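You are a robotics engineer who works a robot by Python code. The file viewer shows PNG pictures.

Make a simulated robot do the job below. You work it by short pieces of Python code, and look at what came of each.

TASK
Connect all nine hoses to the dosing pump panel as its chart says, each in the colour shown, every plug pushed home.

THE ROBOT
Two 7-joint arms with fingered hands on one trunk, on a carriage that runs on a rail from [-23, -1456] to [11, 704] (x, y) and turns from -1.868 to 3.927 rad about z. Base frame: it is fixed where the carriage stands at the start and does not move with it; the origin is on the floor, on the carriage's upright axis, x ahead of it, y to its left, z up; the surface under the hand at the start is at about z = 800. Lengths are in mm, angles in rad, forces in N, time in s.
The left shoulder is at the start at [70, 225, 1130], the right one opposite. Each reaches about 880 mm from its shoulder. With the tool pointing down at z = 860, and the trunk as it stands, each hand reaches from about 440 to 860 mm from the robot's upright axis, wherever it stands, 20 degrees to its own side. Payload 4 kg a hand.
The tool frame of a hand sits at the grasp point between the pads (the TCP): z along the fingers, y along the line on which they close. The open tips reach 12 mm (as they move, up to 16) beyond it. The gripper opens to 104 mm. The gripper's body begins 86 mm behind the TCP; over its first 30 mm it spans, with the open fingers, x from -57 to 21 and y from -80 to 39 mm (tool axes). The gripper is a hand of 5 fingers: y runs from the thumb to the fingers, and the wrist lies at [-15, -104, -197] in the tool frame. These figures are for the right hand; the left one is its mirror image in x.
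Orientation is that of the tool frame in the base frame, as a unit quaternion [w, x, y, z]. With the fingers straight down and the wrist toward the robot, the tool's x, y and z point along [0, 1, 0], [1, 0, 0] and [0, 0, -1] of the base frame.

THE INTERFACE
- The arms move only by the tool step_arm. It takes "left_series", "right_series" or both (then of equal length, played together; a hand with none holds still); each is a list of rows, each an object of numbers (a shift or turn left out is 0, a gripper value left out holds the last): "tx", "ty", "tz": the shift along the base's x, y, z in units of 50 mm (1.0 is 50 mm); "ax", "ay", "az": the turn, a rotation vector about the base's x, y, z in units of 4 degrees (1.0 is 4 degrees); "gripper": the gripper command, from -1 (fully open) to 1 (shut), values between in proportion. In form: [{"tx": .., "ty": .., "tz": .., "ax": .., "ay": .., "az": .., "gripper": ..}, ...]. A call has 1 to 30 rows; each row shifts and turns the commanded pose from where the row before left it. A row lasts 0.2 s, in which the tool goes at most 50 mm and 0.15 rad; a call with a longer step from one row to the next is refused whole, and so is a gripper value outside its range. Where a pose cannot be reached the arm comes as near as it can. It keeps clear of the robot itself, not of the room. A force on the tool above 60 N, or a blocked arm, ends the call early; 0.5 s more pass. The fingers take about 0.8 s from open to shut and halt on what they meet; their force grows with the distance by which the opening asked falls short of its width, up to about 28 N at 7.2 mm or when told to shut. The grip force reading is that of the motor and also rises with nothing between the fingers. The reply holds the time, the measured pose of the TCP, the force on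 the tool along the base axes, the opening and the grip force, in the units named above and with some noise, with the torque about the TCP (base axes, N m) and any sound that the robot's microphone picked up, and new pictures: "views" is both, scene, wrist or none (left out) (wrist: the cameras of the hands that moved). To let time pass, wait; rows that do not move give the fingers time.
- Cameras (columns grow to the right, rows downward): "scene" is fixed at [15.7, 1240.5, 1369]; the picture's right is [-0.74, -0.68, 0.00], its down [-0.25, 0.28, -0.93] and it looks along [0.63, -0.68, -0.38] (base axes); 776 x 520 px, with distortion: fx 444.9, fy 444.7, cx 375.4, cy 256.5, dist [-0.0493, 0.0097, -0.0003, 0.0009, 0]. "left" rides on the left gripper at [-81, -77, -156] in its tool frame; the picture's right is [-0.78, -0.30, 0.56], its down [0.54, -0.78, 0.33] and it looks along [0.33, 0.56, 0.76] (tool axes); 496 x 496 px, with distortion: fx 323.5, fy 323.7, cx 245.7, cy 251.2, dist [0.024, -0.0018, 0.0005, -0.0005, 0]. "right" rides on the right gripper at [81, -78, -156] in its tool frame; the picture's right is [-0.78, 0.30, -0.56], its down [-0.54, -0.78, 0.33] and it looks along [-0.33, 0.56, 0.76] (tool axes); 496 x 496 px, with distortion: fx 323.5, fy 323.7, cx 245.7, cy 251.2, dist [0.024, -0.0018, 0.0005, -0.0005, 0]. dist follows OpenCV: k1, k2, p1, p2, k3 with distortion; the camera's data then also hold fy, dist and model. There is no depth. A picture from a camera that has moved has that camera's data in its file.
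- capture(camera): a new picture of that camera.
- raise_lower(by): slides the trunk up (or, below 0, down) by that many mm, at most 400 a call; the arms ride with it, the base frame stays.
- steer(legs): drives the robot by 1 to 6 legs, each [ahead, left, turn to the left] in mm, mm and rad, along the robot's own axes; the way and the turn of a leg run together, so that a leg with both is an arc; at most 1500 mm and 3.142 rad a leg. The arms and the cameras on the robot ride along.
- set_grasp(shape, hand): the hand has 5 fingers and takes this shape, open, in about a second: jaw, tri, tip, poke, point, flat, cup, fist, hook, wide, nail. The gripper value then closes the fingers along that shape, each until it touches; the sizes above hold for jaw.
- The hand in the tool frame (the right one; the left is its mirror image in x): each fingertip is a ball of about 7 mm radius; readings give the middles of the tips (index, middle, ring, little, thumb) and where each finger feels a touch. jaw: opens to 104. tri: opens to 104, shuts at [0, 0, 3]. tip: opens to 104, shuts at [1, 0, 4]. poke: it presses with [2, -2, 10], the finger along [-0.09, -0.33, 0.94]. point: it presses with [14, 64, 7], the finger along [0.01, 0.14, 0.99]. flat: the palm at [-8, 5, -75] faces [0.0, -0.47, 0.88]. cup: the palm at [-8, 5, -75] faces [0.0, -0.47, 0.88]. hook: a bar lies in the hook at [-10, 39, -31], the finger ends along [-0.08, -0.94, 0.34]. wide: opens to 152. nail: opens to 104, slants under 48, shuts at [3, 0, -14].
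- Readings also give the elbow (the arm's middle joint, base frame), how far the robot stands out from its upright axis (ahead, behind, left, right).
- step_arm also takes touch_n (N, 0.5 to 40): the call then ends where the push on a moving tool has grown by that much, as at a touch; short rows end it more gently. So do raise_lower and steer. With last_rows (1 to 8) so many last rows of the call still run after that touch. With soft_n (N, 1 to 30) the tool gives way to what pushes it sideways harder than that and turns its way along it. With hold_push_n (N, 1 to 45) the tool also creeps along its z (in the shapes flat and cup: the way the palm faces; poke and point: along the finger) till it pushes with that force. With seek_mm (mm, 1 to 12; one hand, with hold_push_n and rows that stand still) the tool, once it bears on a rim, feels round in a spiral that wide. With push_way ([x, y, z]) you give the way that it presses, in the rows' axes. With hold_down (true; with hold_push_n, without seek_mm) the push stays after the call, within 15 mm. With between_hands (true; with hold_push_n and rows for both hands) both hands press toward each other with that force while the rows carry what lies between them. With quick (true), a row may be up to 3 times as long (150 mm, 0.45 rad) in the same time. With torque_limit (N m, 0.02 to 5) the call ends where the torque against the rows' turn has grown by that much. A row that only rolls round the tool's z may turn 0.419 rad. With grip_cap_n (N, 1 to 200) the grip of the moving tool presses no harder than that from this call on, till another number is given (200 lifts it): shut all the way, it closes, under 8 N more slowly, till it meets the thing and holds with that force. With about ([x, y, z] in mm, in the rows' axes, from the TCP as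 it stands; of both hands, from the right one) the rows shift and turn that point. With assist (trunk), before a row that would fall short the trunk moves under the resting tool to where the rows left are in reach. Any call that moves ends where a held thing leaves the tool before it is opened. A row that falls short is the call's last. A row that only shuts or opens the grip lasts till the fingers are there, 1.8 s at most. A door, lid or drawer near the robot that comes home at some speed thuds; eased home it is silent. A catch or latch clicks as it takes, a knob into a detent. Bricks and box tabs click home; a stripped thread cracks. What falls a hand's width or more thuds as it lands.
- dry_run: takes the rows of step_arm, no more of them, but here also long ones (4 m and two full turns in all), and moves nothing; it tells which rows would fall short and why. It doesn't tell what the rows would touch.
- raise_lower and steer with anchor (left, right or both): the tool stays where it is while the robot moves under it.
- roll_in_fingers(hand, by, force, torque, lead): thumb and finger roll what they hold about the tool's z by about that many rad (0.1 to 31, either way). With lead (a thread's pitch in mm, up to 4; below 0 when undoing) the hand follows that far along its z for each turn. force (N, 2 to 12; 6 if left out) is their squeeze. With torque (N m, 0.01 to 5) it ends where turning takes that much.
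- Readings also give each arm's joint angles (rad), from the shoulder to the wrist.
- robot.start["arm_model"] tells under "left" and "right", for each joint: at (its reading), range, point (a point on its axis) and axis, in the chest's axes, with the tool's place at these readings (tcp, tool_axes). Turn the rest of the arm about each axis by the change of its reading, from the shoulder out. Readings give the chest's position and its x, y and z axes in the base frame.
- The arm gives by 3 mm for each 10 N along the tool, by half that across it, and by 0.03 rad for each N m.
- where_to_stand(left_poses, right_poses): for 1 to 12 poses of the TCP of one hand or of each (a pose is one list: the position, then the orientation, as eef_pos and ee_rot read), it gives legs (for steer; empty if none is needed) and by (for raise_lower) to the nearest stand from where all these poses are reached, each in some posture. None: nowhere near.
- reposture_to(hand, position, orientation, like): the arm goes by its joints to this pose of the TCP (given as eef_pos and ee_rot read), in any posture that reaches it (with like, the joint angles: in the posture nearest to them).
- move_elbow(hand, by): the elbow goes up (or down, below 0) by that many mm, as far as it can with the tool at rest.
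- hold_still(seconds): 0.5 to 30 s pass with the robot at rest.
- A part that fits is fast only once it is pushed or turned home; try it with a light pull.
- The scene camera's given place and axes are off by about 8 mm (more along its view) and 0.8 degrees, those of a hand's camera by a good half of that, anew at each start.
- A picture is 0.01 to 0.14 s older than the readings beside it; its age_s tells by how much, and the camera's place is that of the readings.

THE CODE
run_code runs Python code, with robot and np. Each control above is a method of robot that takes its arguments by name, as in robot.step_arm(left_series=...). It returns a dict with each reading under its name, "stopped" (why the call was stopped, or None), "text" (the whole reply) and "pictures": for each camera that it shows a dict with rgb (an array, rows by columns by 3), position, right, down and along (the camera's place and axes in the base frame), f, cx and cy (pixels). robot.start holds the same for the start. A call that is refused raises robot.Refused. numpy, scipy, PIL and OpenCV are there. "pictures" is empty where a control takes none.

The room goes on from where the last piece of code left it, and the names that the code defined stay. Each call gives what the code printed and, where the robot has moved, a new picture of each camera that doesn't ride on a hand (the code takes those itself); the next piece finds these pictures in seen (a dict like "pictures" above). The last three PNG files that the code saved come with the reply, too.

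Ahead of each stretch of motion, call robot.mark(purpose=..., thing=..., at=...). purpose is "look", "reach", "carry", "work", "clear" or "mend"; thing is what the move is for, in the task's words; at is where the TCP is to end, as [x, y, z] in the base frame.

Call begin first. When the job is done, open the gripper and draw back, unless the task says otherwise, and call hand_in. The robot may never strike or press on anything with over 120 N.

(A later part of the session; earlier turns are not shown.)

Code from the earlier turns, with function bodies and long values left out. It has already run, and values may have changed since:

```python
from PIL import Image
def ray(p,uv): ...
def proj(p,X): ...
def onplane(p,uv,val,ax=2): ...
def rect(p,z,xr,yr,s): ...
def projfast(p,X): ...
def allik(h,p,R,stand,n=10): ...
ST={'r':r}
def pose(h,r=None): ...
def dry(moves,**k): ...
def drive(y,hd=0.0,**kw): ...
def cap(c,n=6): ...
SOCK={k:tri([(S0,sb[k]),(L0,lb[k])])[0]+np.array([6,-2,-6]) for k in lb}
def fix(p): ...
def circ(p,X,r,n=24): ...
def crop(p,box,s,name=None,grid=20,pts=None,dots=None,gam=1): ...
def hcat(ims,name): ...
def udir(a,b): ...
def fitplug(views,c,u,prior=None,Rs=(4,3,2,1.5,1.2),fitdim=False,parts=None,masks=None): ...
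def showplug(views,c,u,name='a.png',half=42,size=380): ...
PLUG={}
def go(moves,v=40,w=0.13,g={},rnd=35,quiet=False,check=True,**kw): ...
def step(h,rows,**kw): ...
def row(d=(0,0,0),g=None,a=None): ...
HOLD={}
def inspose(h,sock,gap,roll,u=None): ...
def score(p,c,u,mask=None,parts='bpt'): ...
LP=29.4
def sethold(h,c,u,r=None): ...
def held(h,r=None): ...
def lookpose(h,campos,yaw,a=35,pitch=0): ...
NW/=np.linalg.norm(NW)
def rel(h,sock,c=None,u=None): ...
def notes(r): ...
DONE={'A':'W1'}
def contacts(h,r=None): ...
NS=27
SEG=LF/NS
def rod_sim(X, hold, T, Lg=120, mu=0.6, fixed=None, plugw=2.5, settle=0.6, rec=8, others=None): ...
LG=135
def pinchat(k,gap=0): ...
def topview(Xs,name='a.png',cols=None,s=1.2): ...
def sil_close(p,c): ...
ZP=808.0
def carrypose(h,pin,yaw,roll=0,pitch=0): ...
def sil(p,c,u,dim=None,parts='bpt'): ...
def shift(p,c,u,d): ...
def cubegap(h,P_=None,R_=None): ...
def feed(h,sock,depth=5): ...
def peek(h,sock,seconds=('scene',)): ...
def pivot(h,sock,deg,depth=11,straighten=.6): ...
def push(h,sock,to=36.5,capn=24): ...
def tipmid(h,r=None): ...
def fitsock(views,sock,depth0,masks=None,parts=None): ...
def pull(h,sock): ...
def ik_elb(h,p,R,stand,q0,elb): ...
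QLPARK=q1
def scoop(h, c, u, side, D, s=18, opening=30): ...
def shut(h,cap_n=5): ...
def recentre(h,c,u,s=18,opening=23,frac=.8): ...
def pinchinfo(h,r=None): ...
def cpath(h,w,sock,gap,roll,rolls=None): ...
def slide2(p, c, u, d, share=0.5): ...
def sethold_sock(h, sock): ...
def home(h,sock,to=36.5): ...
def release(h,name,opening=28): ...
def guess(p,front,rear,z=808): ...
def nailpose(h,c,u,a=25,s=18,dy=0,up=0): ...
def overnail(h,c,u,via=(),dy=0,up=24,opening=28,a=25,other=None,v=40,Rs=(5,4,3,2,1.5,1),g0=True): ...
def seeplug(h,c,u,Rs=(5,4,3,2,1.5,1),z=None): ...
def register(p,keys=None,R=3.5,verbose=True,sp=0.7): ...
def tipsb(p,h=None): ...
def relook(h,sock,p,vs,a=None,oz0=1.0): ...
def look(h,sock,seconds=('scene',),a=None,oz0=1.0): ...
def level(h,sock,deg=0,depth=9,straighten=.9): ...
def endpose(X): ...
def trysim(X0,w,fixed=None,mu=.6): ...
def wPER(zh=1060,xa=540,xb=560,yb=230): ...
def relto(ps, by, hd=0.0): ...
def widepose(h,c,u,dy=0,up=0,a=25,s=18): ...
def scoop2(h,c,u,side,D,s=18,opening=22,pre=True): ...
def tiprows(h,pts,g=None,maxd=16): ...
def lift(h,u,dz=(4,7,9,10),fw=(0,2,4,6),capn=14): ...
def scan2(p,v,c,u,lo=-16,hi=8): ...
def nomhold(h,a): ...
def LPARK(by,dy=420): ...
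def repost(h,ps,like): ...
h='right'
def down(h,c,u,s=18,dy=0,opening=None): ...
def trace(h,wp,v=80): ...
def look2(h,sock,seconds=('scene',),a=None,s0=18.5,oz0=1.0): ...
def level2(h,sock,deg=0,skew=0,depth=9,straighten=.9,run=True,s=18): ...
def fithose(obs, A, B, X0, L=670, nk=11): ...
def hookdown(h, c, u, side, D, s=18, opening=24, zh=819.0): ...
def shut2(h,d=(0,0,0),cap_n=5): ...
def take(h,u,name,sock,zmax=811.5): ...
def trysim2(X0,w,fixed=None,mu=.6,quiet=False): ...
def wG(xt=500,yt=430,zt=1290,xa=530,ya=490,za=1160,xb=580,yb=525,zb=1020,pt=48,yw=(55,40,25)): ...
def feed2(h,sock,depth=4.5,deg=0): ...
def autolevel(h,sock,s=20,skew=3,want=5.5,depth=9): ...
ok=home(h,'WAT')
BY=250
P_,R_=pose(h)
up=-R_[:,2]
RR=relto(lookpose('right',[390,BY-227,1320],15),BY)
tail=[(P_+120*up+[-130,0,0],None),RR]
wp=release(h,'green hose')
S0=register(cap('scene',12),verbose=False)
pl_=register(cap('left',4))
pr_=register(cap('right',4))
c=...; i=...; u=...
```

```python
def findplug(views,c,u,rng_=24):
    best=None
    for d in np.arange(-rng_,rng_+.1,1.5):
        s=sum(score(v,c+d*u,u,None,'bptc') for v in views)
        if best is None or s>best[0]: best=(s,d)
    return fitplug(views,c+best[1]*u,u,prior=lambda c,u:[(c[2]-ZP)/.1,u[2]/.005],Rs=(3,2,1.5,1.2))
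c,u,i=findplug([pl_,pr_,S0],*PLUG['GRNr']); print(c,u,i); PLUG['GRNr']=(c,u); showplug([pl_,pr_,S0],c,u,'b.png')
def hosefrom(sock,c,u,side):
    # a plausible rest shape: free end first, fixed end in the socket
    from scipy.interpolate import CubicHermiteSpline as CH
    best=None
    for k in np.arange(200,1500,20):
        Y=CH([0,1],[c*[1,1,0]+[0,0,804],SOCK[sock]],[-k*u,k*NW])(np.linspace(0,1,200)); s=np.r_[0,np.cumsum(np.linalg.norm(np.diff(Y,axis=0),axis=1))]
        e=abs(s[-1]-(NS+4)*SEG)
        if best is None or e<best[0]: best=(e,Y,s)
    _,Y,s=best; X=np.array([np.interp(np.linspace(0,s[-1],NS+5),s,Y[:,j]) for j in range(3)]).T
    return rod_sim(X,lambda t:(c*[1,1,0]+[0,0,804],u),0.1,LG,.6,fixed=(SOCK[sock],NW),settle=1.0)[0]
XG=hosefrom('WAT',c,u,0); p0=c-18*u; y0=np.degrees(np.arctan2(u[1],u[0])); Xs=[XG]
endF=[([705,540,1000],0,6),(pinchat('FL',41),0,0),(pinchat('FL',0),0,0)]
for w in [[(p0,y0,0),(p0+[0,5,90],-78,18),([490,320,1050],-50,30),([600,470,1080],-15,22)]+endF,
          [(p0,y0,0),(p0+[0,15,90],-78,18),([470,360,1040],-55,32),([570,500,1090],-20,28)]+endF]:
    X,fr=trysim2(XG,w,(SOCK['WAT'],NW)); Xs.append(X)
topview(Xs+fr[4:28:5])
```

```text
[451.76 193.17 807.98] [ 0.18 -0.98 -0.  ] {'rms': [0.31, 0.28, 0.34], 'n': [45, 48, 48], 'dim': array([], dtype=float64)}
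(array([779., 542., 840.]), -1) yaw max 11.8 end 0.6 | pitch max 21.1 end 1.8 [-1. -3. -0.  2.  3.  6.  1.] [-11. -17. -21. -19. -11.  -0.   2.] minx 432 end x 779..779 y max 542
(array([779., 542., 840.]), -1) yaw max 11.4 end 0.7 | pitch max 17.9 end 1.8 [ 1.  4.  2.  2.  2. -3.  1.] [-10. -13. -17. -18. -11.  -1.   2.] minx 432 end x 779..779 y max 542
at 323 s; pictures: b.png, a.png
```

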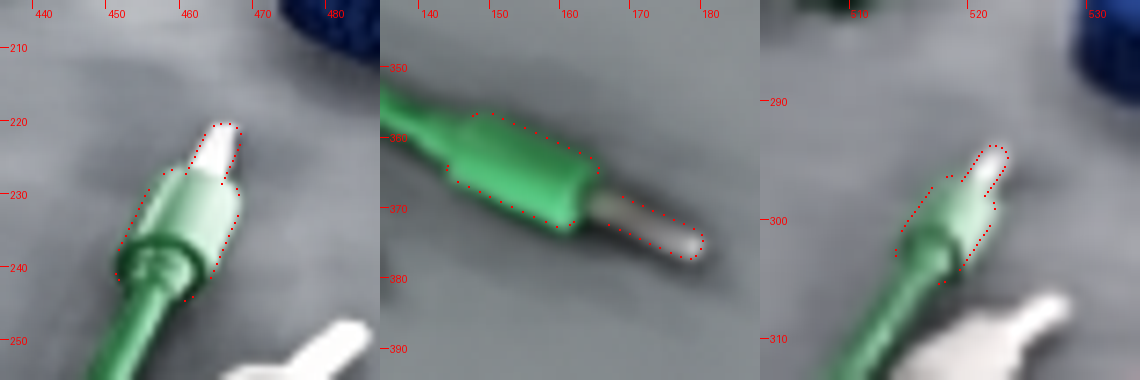

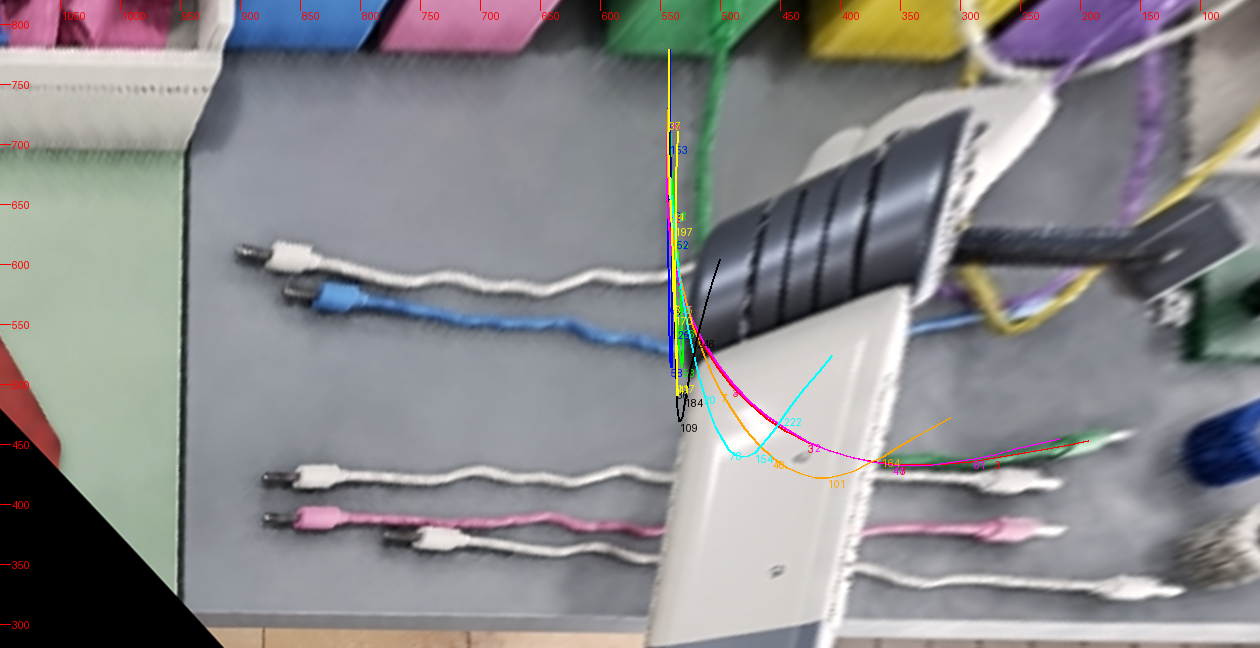

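```python
h='left'; c,u=PLUG['GRNr']; tg=nailpose(h,c,u,25,18,0,24)
wp=[(tg[0]+[-15,60,90],tg[1]),tg]; trace(h,wp)
go({h:wp},g={h:24}); c,u,p=seeplug(h,c,u)
```

```text
[444. 549. 933.] [-0.22  0.76  0.37  1.96  1.7  -1.13 -0.3 ] e 0.0 m 0.56 elb [ 39. 707. 959.] wr [ 348.  718. 1045.]
[441. 471. 926.] [-0.25  0.91  0.1   2.21  1.3  -0.82  0.26] e 0.0 m 0.30 elb [ 41. 738. 994.] wr [ 332.  618. 1055.]
[439. 394. 919.] [ 0.26  1.13 -0.65  2.37  0.6  -0.8   1.22] e 0.0 m 0.14 elb [ 128.  771. 1053.] wr [ 321.  515. 1066.]
[436. 317. 912.] [ 0.6   0.83 -1.03  2.39  0.35 -1.28  1.56] e 0.0 m 0.12 elb [ 219.  709. 1006.] wr [ 316.  411. 1076.]
[439. 252. 884.] [ 0.66  0.55 -1.18  2.26  0.21 -1.51  1.68] e 0.0 m 0.25 elb [264. 632. 969.] wr [ 320.  329. 1057.]
[446. 222. 840.] [ 0.38  0.36 -1.    2.12  0.02 -1.44  1.44] e 0.0 m 0.39 elb [204. 573. 903.] wr [ 327.  298. 1013.]
[450. 207. 818.] [ 0.34  0.31 -0.99  2.04 -0.04 -1.38  1.42] e 0.0 m 0.47 elb [194. 557. 894.] wr [331. 284. 991.]
left [451.4 206.  817.8] F [-0.4  0.  -0.5] w 24.3 gf 0.0 q [ 0.21  0.2  -0.85  2.03 -0.1  -1.37  1.24] elb [155. 528. 876.]
  | left joints allow a turn about the tool's z of: [1.396, -0.698]
  err [ 1.57 -0.78  0.17] 0.05
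plug [452.87 193.25 808.  ] [ 0.18 -0.98  0.  ] yaw -79.6 [0.26] [57] tips [470.16 212.99 831.68] [431.83 205.86 832.82]
at 326 s; pictures: scene, a.png
```

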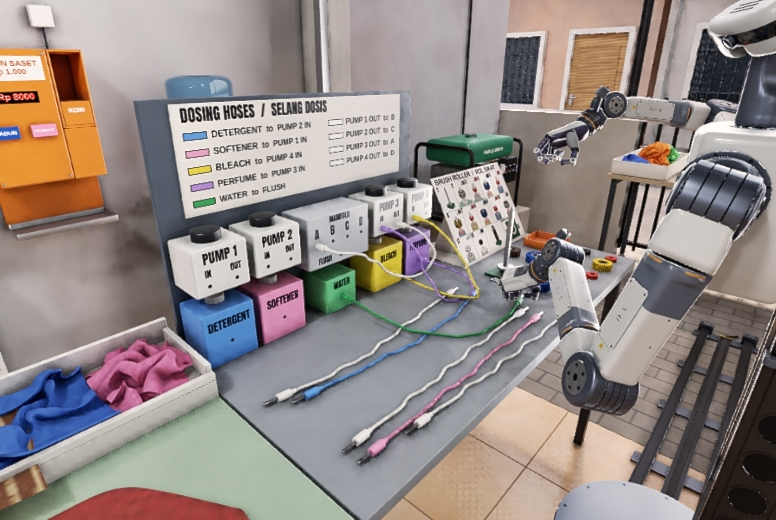

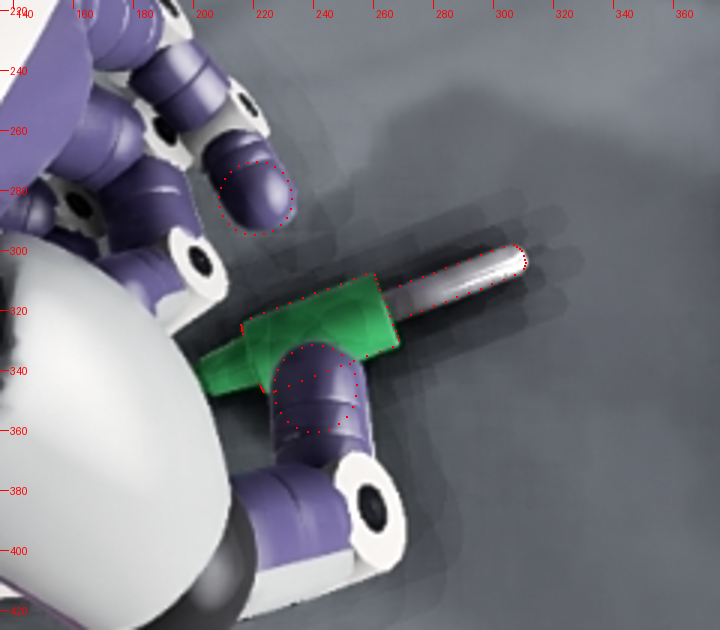

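```python
down(h,c,u,18); p=take(h,u,'green hose','FL')
if p is not None:
    c,u=held(h); pin=c-18*u
    w=[(pin+[0,15,70],-76,18),([480,360,1040],-52,30),([590,500,1085],-18,24),([705,540,1010],0,7)]
    wp=cpath(h,w,'FL',13,-8); dry({h:wp},v=36); trace(h,wp)
```

```text
tips [467.8 214.7 807.7] [429.5 207.5 808.8] touch [None, [446.7, 228.3, 811.1], None, None, None] F [0.2, 0.0, 0.3] w 24.5 gf 0.1 ["stopped in row 8 (left hand): the force on the tool changed by as much as was asked; the commanded pose now lies on the row's line, as far along as the tool got"]
 mid [448.62 211.11 808.26] want [449.62 210.96 808.  ]
  tips [460.2 212.4 807.8] [434.4 209.2 808.3] touch [[457.0, 212.6, 805.0], None, None, None, [440.4, 209.2, 807.7]] F [-0.4, 0.4, 1.8] w 10.3 gf 5.0 []
 mid [447.3  210.8  808.04]
  tips [462.4 201.7 837.4] [436.9 200.1 838.7] touch [[457.8, 201.9, 836.6], None, None, None, [443.2, 201.3, 837.1]] F [-0.2, 0.6, -0.5] w 9.5 gf 6.4 []
  alts [(97.1, 20.3, 1.4), (97.1, 20.3, 1.4), (97.1, 20.3, 1.4), (97.1, 20.3, 1.4), (97.0, 20.3, 1.3), (96.9, 20.4, 1.3)]
tip [456.92 152.68 840.77] pitch 4.8 yaw -83.0 | lean,skew,grip,oy,oz [20.25 -3.64 19.49  1.35  1.41]
  pinch: out [0.7 1.6] tips [ -4.8  11.3 -13. ] [ -2.5 -14.1 -15.3] w 9.5 gf 6.4
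20 rows: every row is in reach
left fingertips at the last pose, as now bent (base frame): [[717.0, 553.0, 954.0], [689.0, 533.0, 991.0], [672.0, 530.0, 990.0], [659.0, 528.0, 991.0], [716.0, 528.0, 952.0]]
[452. 204. 858.] [ 0.31  0.29 -0.94  2.13 -0.07 -1.4   1.47] e 0.0 m 0.39 elb [186. 552. 890.] wr [ 322.  291. 1018.]
[458. 237. 919.] [ 0.23  0.28 -0.78  2.29 -0.11 -1.44  1.51] e 0.0 m 0.22 elb [161. 551. 882.] wr [ 307.  325. 1057.]
[471. 294. 971.] [ 0.19  0.27 -0.61  2.42 -0.13 -1.54  1.51] e 0.0 m 0.09 elb [153. 548. 879.] wr [ 300.  364. 1097.]
[ 486.  350. 1021.] [ 0.23  0.23 -0.45  2.5  -0.13 -1.66  1.51] e 0.0 m 0.01 elb [168. 540. 881.] wr [ 300.  397. 1136.]
[ 526.  410. 1045.] [ 0.33  0.09 -0.29  2.42 -0.29 -1.77  1.39] e 0.0 m 0.10 elb [200. 494. 886.] wr [ 336.  409. 1164.]
[ 572.  469. 1064.] [ 0.46 -0.02 -0.18  2.24 -0.51 -1.8   1.32] e 0.0 m 0.21 elb [243. 459. 906.] wr [ 392.  418. 1187.]
[ 626.  511. 1052.] [ 0.6  -0.06 -0.11  1.95 -0.69 -1.77  1.36] e 0.0 m 0.23 elb [282. 446. 932.] wr [ 473.  419. 1188.]
[ 687.  534. 1010.] [ 0.76 -0.08 -0.09  1.52 -0.8  -1.75  1.5 ] e 0.0 m 0.26 elb [322. 443. 969.] wr [ 576.  413. 1162.]
[713. 543. 967.] [ 0.84 -0.06 -0.1   1.24 -0.8  -1.72  1.59] e 0.0 m 0.29 elb [340. 447. 989.] wr [ 627.  413. 1127.]
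[719. 545. 940.] [ 0.85 -0.05 -0.12  1.13 -0.78 -1.7   1.61] e 0.0 m 0.31 elb [343. 452. 993.] wr [ 641.  412. 1103.]
at 332 s; pictures: scene, a.png
```

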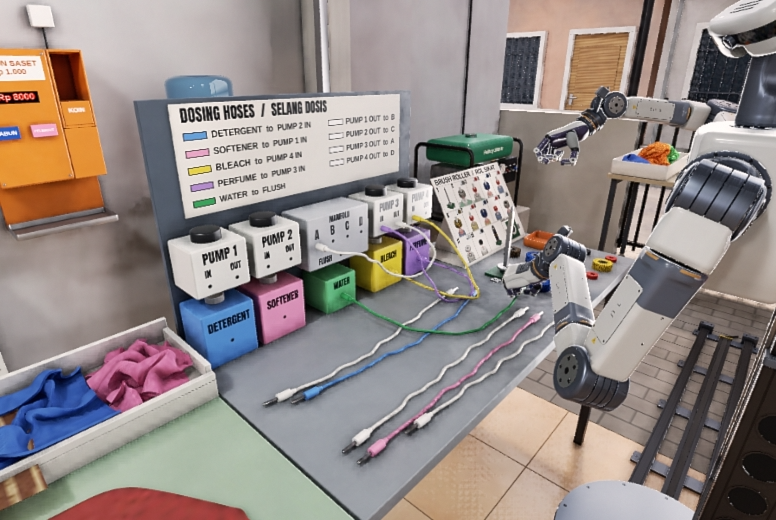

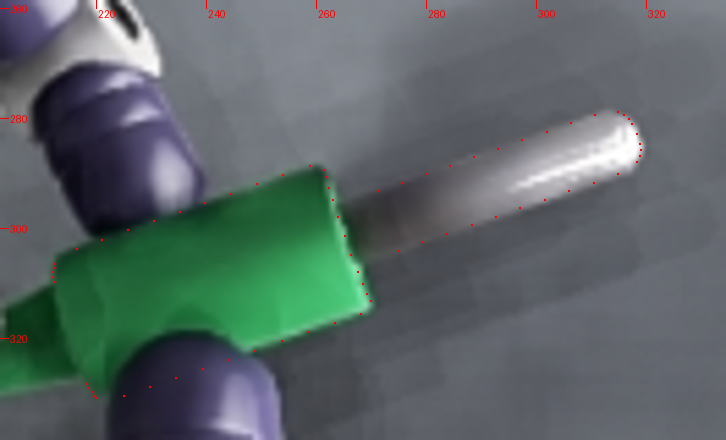

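```python
w=[(pin+[3,15,70],-76,18),([500,360,1040],-52,26),([600,500,1080],-18,22),([708,540,1010],0,7)]
wp=cpath(h,w,'FL',13,-8); go({h:wp},v=34,g={h:0},grip_cap_n=14); pinchinfo(h)
p,vs,c,u,ds=look2(h,'FL',('scene','right'),s0=19)
```

```text
left [717.4 544.1 938.8] F [ 1.  -0.5  0.6] w 7.6 gf 6.3 q [ 0.9   0.11 -0.39  1.13 -0.49 -1.8   1.75] elb [ 348.  499. 1002.]
  | left_touch: [[-3.5, 6.3, -12.7], -, -, -, [-2.9, -9.5, -12.9]]
  | left joints allow a turn about the tool's z of: [3.84, -1.047]
  err [-1.25 -0.44 -1.65] 0.28
  pinch: out [-0.6  2.1] tips [ -2.9  11.2 -12.3] [ -2.5 -14.1 -15.3] w 7.6 gf 6.3
  reg left {'B': [0.0, 0.2], 'C': [0.0, -0.0], 'D': [0.1, 0.0], 'FL': [-0.4, -0.3]} [ 0.48 -0.25 -0.32 -0.69 -0.72 -1.73]
[('scene', 8, None), ('right', 6, array([-0.77, -0.07, -0.22,  1.52,  0.32,  1.07]))]
  alts [(89.1, 15.0, 1.0), (87.6, 15.2, 1.3), (81.2, 14.9, 1.9), (81.1, 14.9, 1.9), (73.9, 23.3, -1.4), (73.9, 23.3, -1.4)]
tip [765.2  542.48 955.83] pitch 5.4 yaw 1.5 | lean,skew,grip,oy,oz [15.   -0.47 20.26  0.69  0.96]
rel [-13.85   0.62   2.39] [2.38 5.39]
scan scene 9.0 [12  9  6 11 19 24 23 21 18 10  7 12 17 18 16 12 16 20 23 27 27 26 27 28 25]
scan right -0.5 [10 12 12 12 11 11 11  9  7  7  7  7  7  7  7  7  8 10 11 11 12 12 11 11 10]
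at 341 s; pictures: scene, a.png
```

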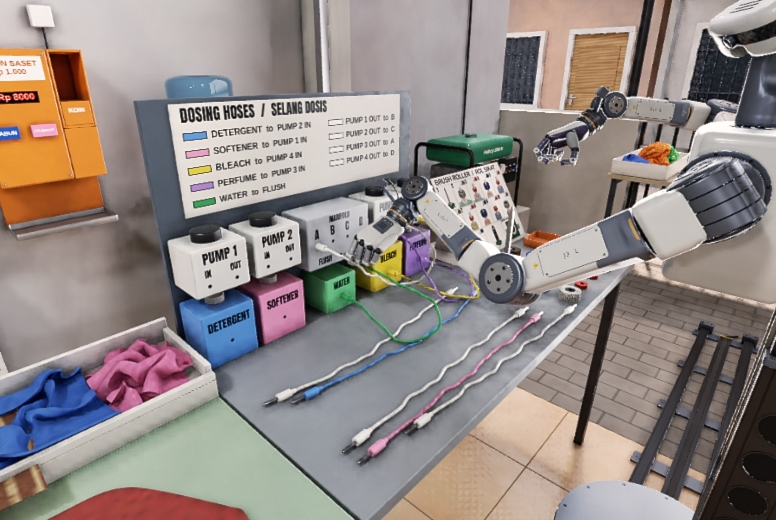

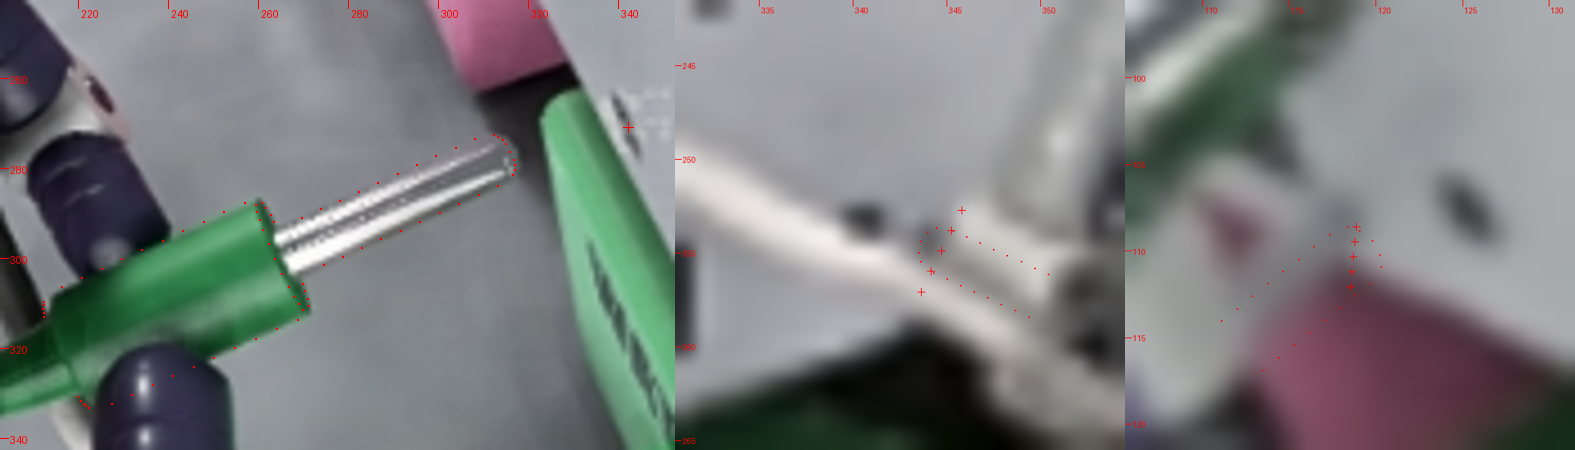

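```python
v,vr=vs; v=register(cap('scene',30),verbose=True); vr=register(cap('right',20),verbose=True); T=tipsb(p)
hcat([crop(v,(332,240,362,270),20,None,5,[proj(v,SOCK['FL'])],np.r_[sil(v,c,u,None,'bpt')[0],circ(v,T[0],7)]),crop(vr,(98,92,138,132),15,None,5,proj(vr,SOCK['FL']),np.r_[sil(vr,c,u,None,'bpt')[0],circ(vr,T[4],7)])],'a.png')
hcat([crop(v,(332,240,362,270),20,None,5),crop(vr,(98,92,138,132),15,None,5)],'b.png')
crop(p,(150,150,420,400),3,'c.png',20,proj(p,SOCK['FL']))
```

```text
reg scene {'B': [0.1, 0.0], 'C': [0.0, 0.2], 'DET': [-0.0, 0.1], 'SOF': [-0.0, -0.1], 'P1I': [0.0, 0.0], 'P1O': [-0.1, -0.0], 'P2I': [-0.1, -0.0], 'P2O': [-0.1, -0.1]} None
  reg right {'C': [-0.1, -0.0], 'D': [0.0, 0.0], 'FL': [-0.2, -0.1], 'P4O': [0.1, -0.0], 'P1I': [0.2, 0.1], 'P1O': [0.0, -0.0]} [-0.76 -0.07 -0.23  1.52  0.32  1.07]
at 342 s; pictures: a.png, b.png, c.png
```

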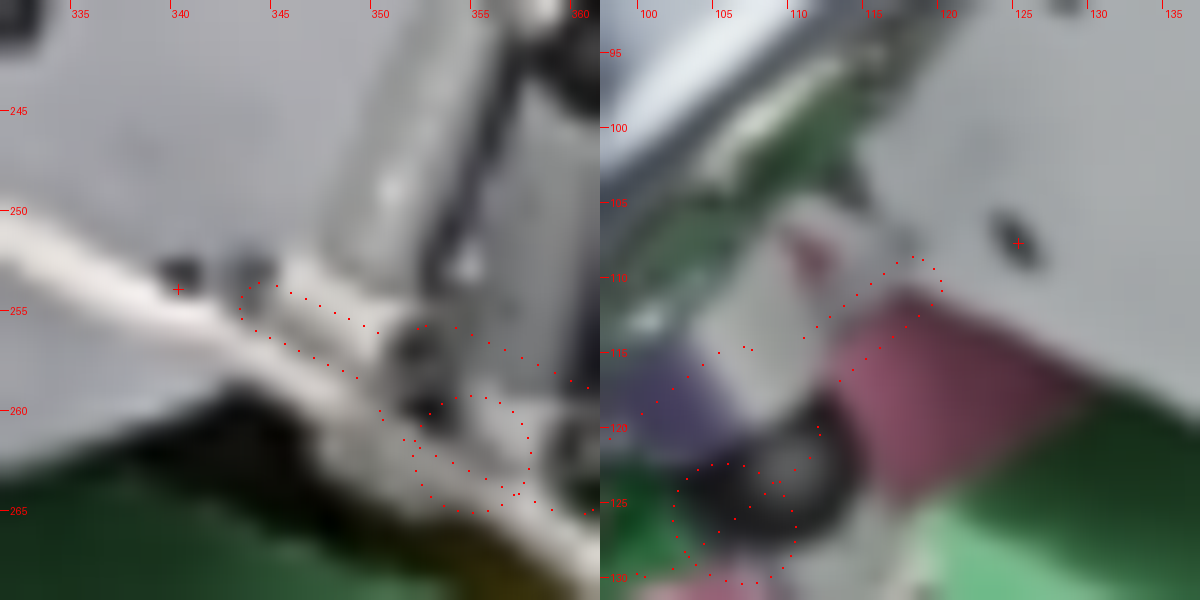

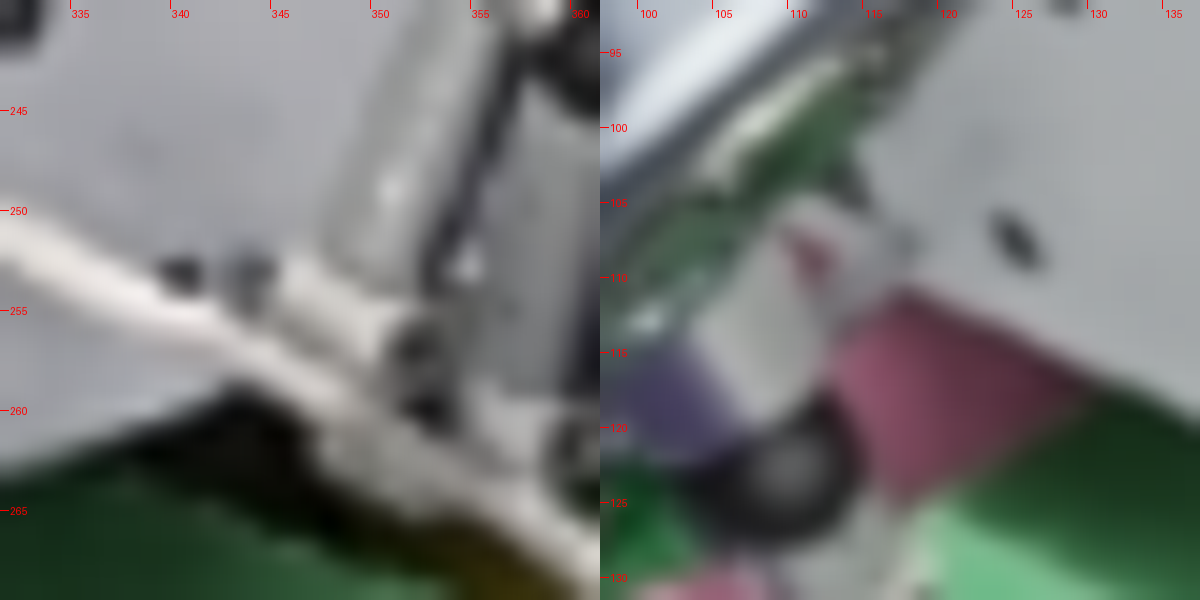

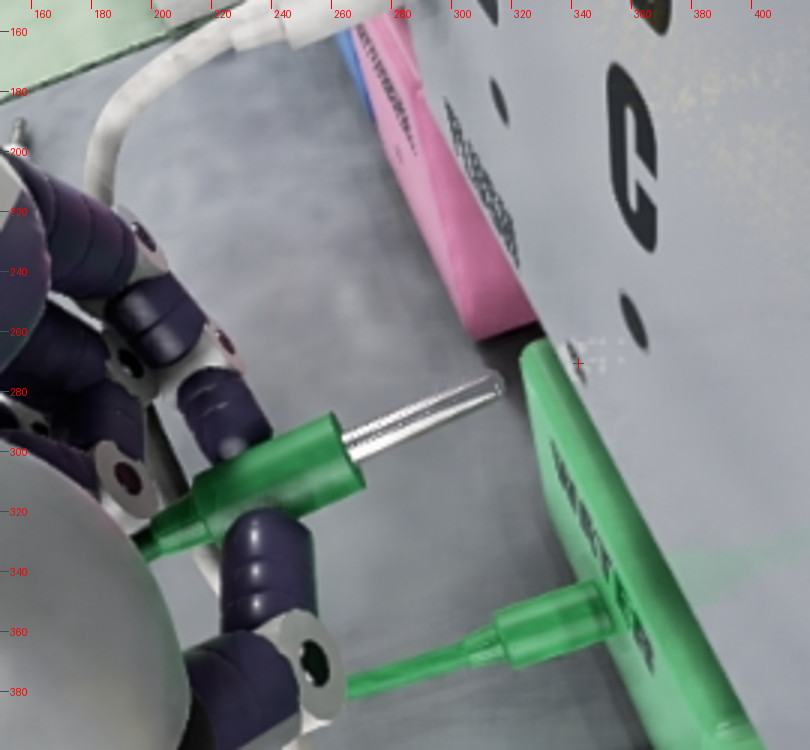

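```python
tc=c+(LP-2.5)*u; uvh=proj(p,tc)
def raypt(p,uv,v,uv2):
    a=ray(p,uv); a=a[1] if isinstance(a,tuple) else a; a=a/np.linalg.norm(a); ts=np.arange(150,260,.1); P=p['position']+ts[:,None]*a; e=np.linalg.norm(projfast(v,P)-uv2,axis=1); return P[e.argmin()],e.min()
for vv,b in ((v,(344.4,253.4)),(vr,(117.6,108.2))):
    X,e=raypt(p,uvh,vv,np.array(b)); print(vv['cam'],X,'d',np.linalg.norm(X-p['position'])-np.linalg.norm(tc-p['position']),'res px',e)
```

```text
scene [762.45 540.81 958.04] d -2.9398641663867693 res px 0.9212812090284092
right [762.11 538.73 961.2 ] d -6.739864166386553 res px 1.3462359592183006
at 342 s; pictures: none, as the robot has not moved
```

```python
c1,u1=slide2(p,c,u,-3.5,.3); print(rel(h,'FL',c1,u1)); sethold(h,c1,u1,p['r'])
robot.mark(purpose="work",thing="green hose",at=pinchat('FL',0).round().tolist())
feed2(h,'FL',4.5,0); p=peek(h,'FL',('scene','right'))
```

```text
(array([-14.18,  -1.3 ,   5.3 ]), array([0.74, 7.88]))
cube at depth -2.8
at the hole [-2.75  0.37  0.62] [0.84 8.02]
fed [ 3.36 -0.63  0.11] [0.73 8.01] [-0.2, -1.9, -0.2] [] cube -1.3
at 344 s; pictures: scene, a.png
```

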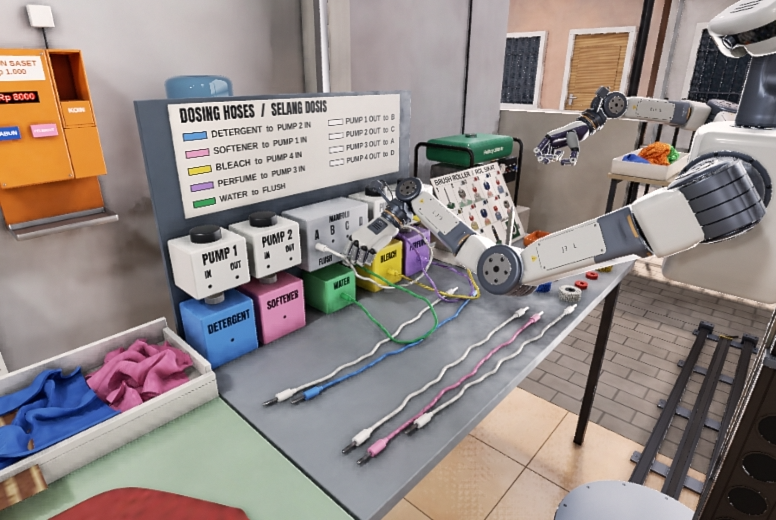

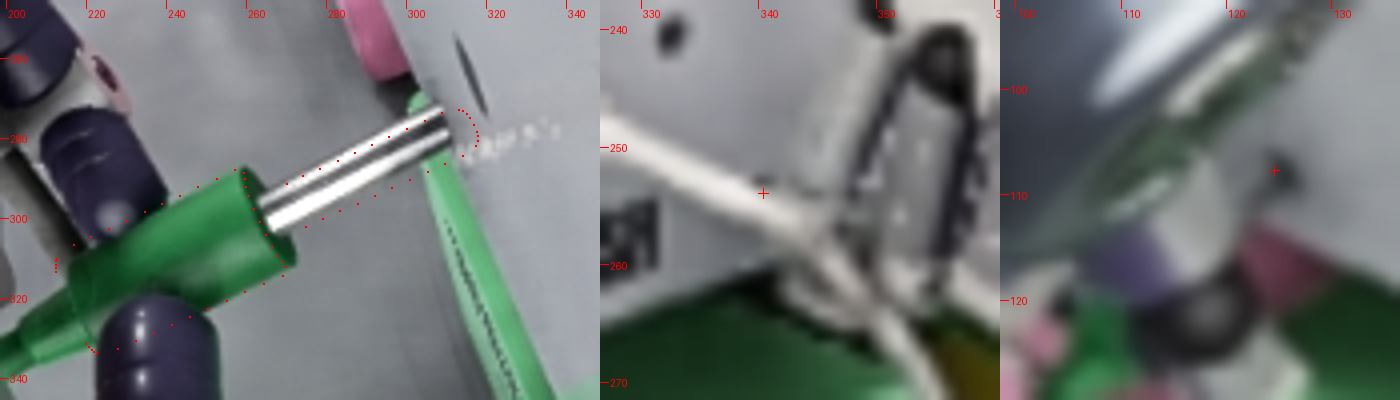

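```python
top=onplane(S0,(340,208.5),779.5,0); print('manifold top',top,'cube',cubegap(h)[1])
assert cubegap(h)[1][2]-20>top[2]
level2(h,'FL',2,0,s=19); contacts(h); p=peek(h,'FL',('scene','right'))
```

```text
manifold top [ 779.5   537.67 1069.83] cube [ 761.58  431.57 1109.84]
cube along [np.float64(-1.3), np.float64(-0.8), np.float64(-0.3), np.float64(0.2)] at 35: -25.8 lat [0.02 1.12 5.99]
level [ 8.15  0.47 -0.81] [0.25 0.79] [-1.9, -1.7, -0.4] cube 0.9 []
  pinch: out [2.5 3.7] tips [ -3.2  10.2 -12.9] [ -2.1 -13.9 -15.2] w 7.3 gf 8.0
  tips [737.4 554.1 953.1] [736.7 529.9 951.5] touch [[736.8, 549.2, 949.9], None, None, None, [739.7, 535.6, 948.6]] F [-1.9, -1.7, -0.4] w 7.3 gf 8.0 []
at 346 s; pictures: scene, a.png
```

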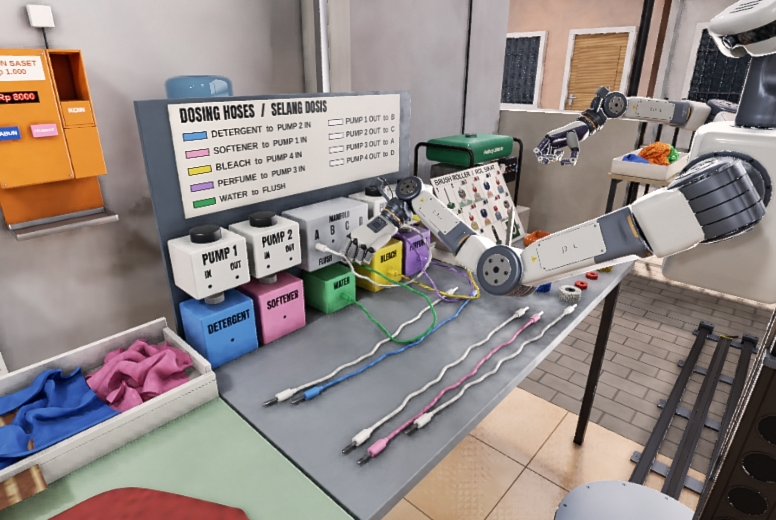

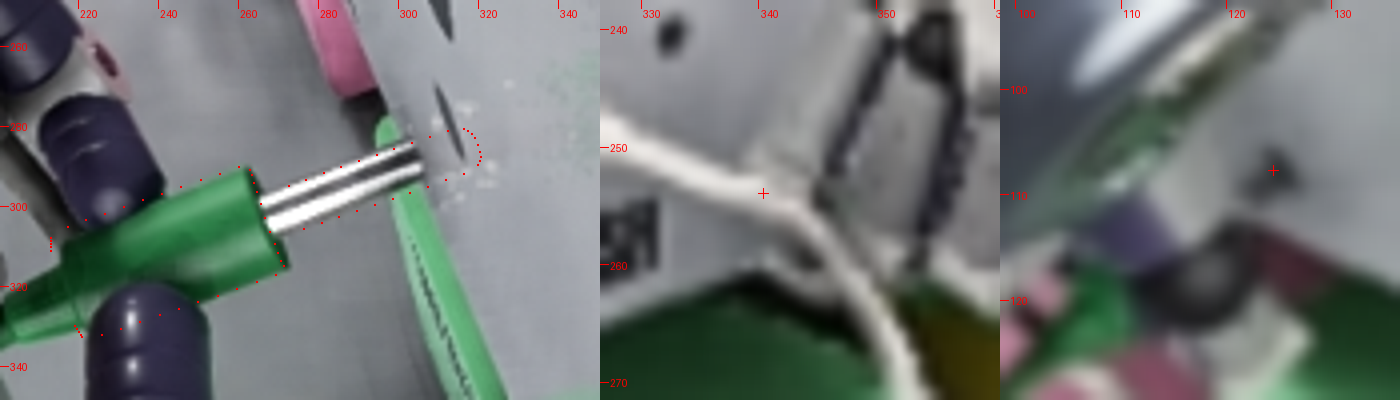

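```python
r=step(h,[row(2*NW+[0,.3,.8]),row(2*NW+[0,0,.7]),row(2*NW)],touch_n=7); print(rel(h,'FL'),notes(r)); contacts(h); pinchinfo(h); p=peek(h,'FL',('scene','right'))
```

```text
(array([12.03, -0.57,  1.87]), array([0.13, 0.89])) ["stopped in row 3 (left hand): the force on the tool changed by as much as was asked; the commanded pose now lies on the row's line, as far along as the tool got"]
  tips [741.3 553.1 955.7] [739.7 528.5 953.4] touch [[741.5, 548.6, 952.2], None, None, None, [743.6, 534.0, 950.4]] F [-2.4, -1.3, 0.1] w 6.0 gf 13.8 ["stopped in row 3 (left hand): the force on the tool changed by as much as was asked; the commanded pose now lies on the row's line, as far along as the tool got"]
  pinch: out [2.8 3.8] tips [ -3.2  10.2 -12.9] [ -1.1 -14.4 -14.9] w 6.0 gf 13.8
at 347 s; pictures: scene, a.png
```

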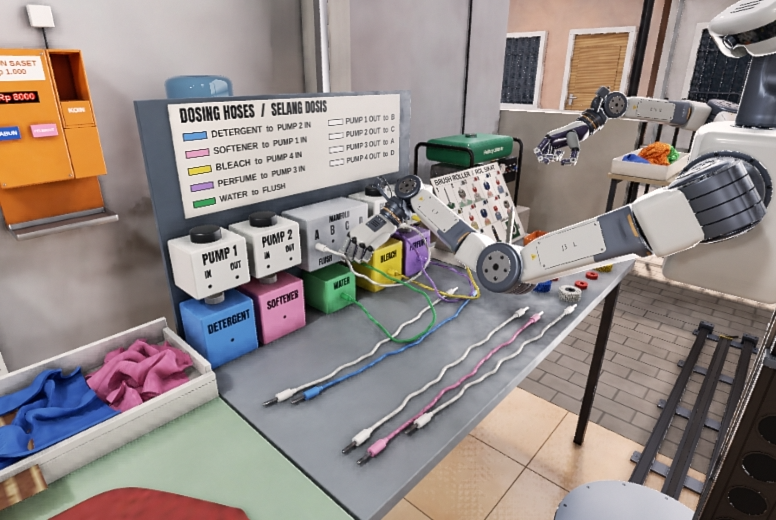

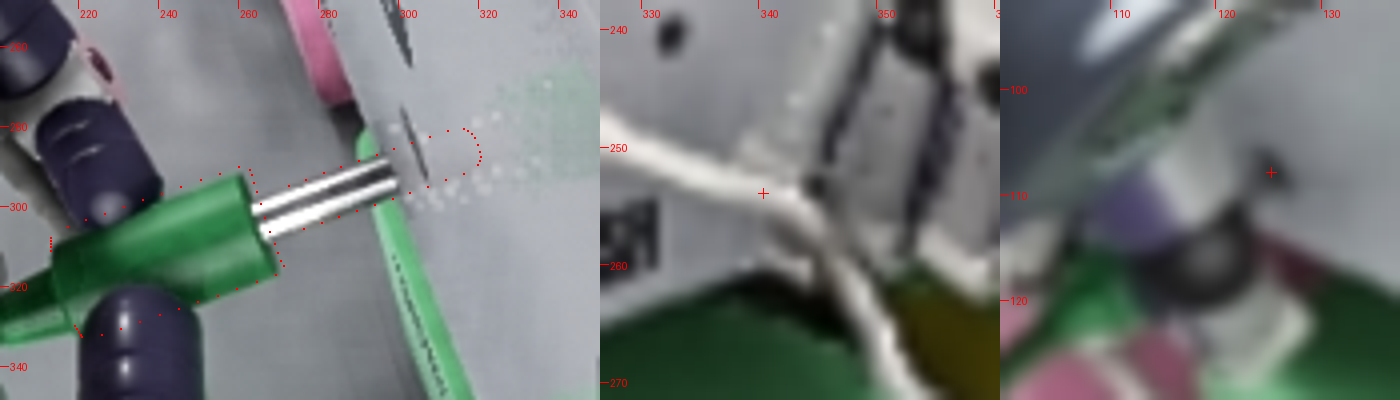

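```python
r=step(h,[row(2.2*NW+[0,0,-.5])]*3+[row()]); print(rel(h,'FL'),notes(r)); contacts(h); o=pinchinfo(h); p=peek(h,'FL',('scene','right'))
```

```text
(array([16.69,  0.39,  3.67]), array([0.12, 1.  ])) []
  tips [745.9 554.  957.4] [743.7 530.1 954.3] touch [[745.3, 549.0, 953.5], None, None, None, [746.8, 535.3, 951.5]] F [-9.3, -2.1, 1.6] w 6.0 gf 14.0 []
  pinch: out [3.2 3.6] tips [ -3.2  10.2 -12.9] [ -0.2 -13.8 -14.4] w 6.0 gf 14.0
at 348 s; pictures: scene, a.png
```

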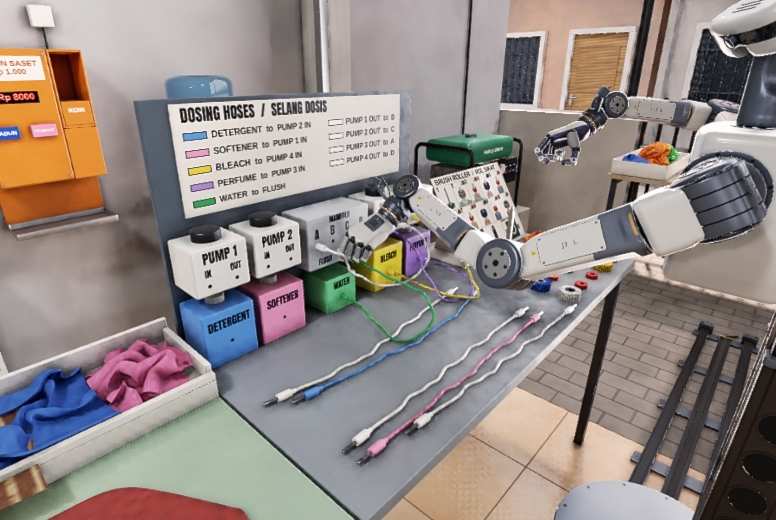

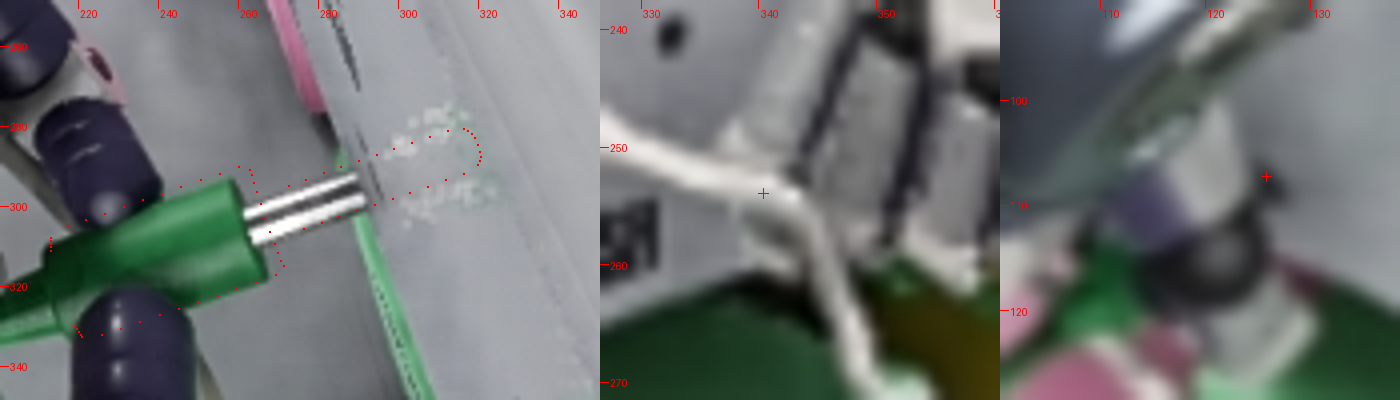

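```python
r=step(h,[row(-3*NW,g=18),row([0,-.5,-3.8]),row()]); contacts(h)
r=step(h,[row(g=0),row()],grip_cap_n=14); contacts(h); pinchinfo(h)
P_,R_=pose(h); m=tipmid(h); HOLD[h]=(R_.T@(m+(17.5+LP)*NW-P_),R_.T@NW); print(rel(h,'FL')); p=peek(h,'FL',('scene','right'))
```

```text
tips [744.9 558.5 952.5] [745.5 524.4 949.2] touch [None, [728.7, 542.2, 953.6], None, None, None] F [-0.8, -0.8, 2.9] w 19.3 gf 0.0 []
  tips [744.8 553.4 951.2] [745.9 530.1 949.2] touch [[745.7, 549.4, 951.6], None, None, None, [746.1, 534.2, 950.5]] F [-0.3, -0.4, 2.1] w 9.5 gf 11.9 []
  pinch: out [-1.  -0.7] tips [ -2.3  10.8 -13.9] [ -2.7 -12.6 -15.1] w 9.5 gf 11.9
(array([13.24, -0.4 , -3.25]), array([-0., -0.]))
at 351 s; pictures: scene, a.png
```

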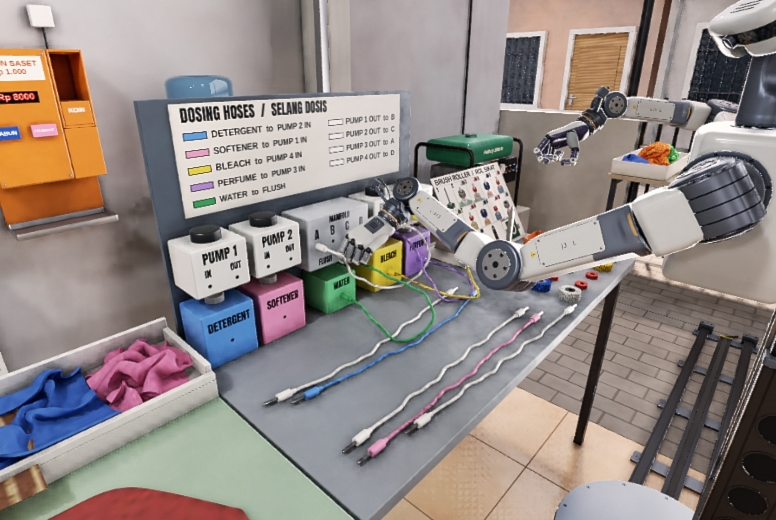

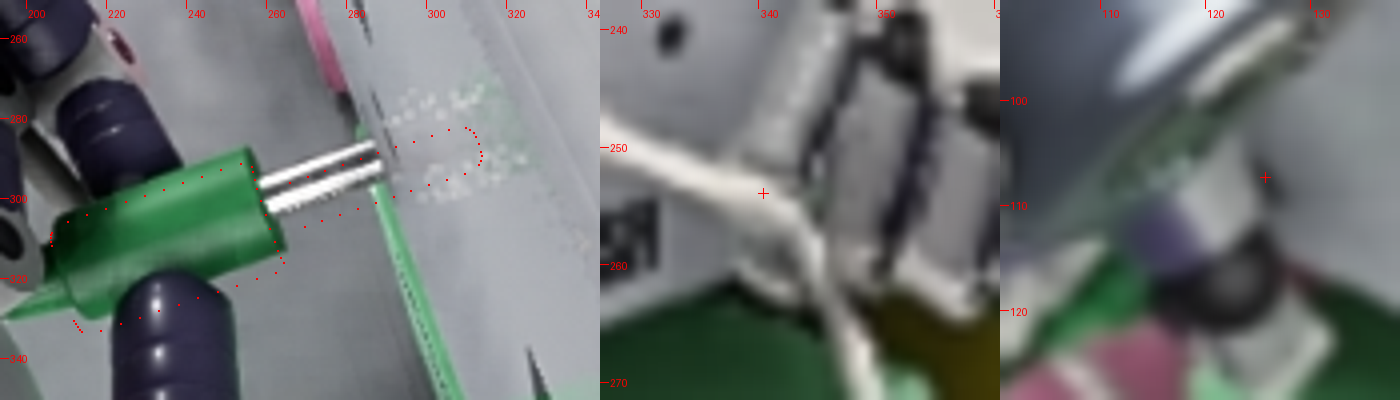

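```python
ok=home(h,'FL'); print(ok,cubegap(h)); p=peek(h,'FL',('scene','right'))
```

```text
pinch: out [-1.2  0.9] tips [ -2.3  10.8 -13.9] [ -2.  -12.6 -17. ] w 9.2 gf 23.7
half [18.93  0.77 -4.05] [-10.0, -1.7, 0.0] []
  pinch: out [-1.6 -0.4] tips [ -2.3  10.8 -13.9] [ -0.8 -12.1 -16.6] w 9.3 gf 24.3
push [33.14  0.58 -3.45] [-12.5, -1.35, 0.38] ['heard: snap']
pull [28.24 -0.85 -3.35] [7.62, -0.16, 0.89] []
True (np.float64(-22.658222223998823), array([ 783.43,  431.64, 1113.45]))
at 354 s; pictures: scene, a.png
```

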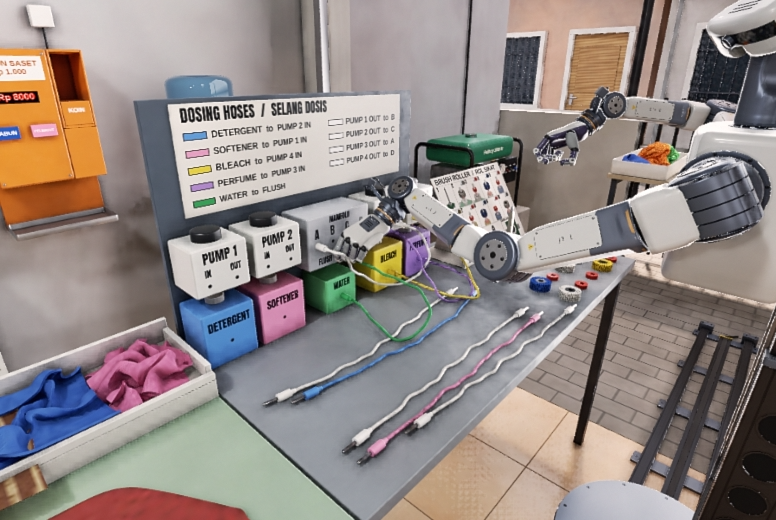

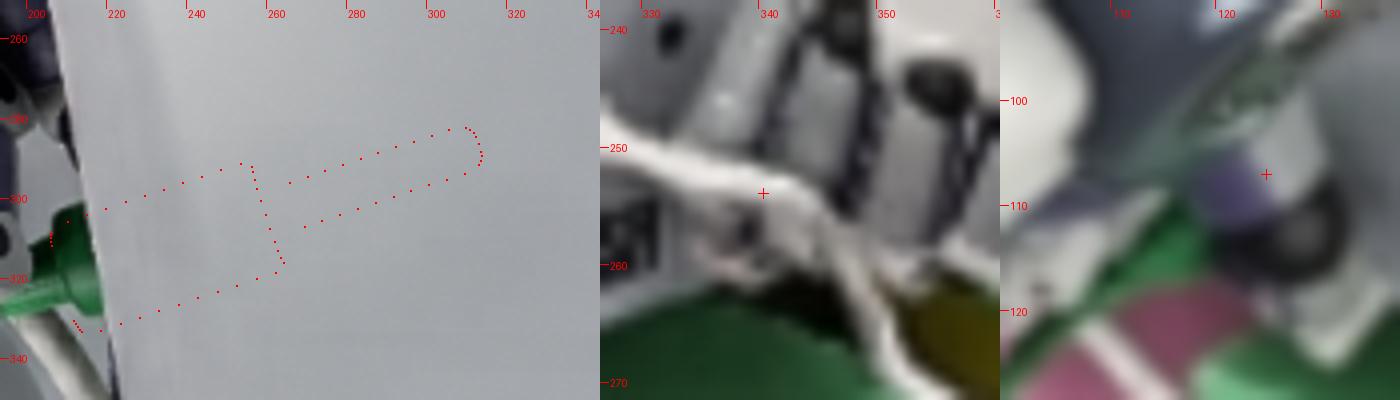

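```python
DONE['FL']='GRN'; STD=(702,0.25)
LPW=lookpose('left',[290,1085,1080],-22,35,22); print(LPW[0]); LP_=relto(LPW,*STD); print(LP_[0])
q1,e,el=ik_elb('left',*LPW,(702,.25,1200),QLPARK,[60,1060,880]); print(q1,e,el)
allik('left',*LPW,(702,.25,1200),10)
HOLD['right']=nomhold('right',22)
for roll in (15,25,35):
    print(roll); allik('right',*inspose('right','P1O',-35,roll),(702,.25,1200),6)
print('pick'); allik('right',*nailpose('right',*PLUG['W2l']),(702,.25,1200),6)
q0=np.array(ST['r']['left_joint angles']); print(q0)
```

```text
[ 408.05 1012.36  947.29]
[464.99 448.48 947.29]
[ 0.18  0.31  0.3   1.91  1.41 -1.62 -0.33] 0.004791826349857064 [  65.79 1062.07  886.79]
    [ 0.12  0.8  -0.06  1.91  1.76 -1.09 -0.34] m 0.60 elb [   2. 1185.  967.] wr [ 312. 1186. 1050.]
    [ 1.98 -0.04  2.57  1.91  1.78  1.68  0.86] m 0.00 elb [ 327. 1013. 1319.] wr [ 312. 1186. 1050.]
    [ 1.12  1.33 -1.52  1.91 -0.45  0.51  2.21] m 0.60 elb [  24. 1275. 1158.] wr [ 312. 1186. 1050.]
15
    none
25
    [ 1.55 -0.22 -1.68  0.2  -1.86  1.44 -0.66] m 0.16 elb [ 423.  672. 1190.] wr [ 687.  854. 1178.]
    [ 1.49 -0.39  1.08  0.18  1.68  1.43 -0.85] m 0.01 elb [ 411.  691. 1184.] wr [ 687.  854. 1178.]
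35
    [ 1.57  0.02 -1.68  0.59 -1.76  1.36 -0.47] m 0.42 elb [ 455.  600. 1197.] wr [ 687.  820. 1179.]
    [ 1.44  0.   -1.23  0.59  0.94 -1.49  2.62] m 0.38 elb [ 451.  603. 1162.] wr [ 687.  820. 1179.]
pick
    [ 1.26  0.33 -1.86  1.49 -2.69  0.98 -0.94] m 0.18 elb [ 452.  487. 1096.] wr [490. 779. 967.]
    [ 0.71  0.27 -1.05  1.49  0.16 -1.15  1.58] m 0.67 elb [363. 485. 954.] wr [490. 778. 967.]
[ 1.02  0.05 -0.37  0.85 -0.5  -1.64  1.83]
at 354 s; pictures: none, as the robot has not moved
```

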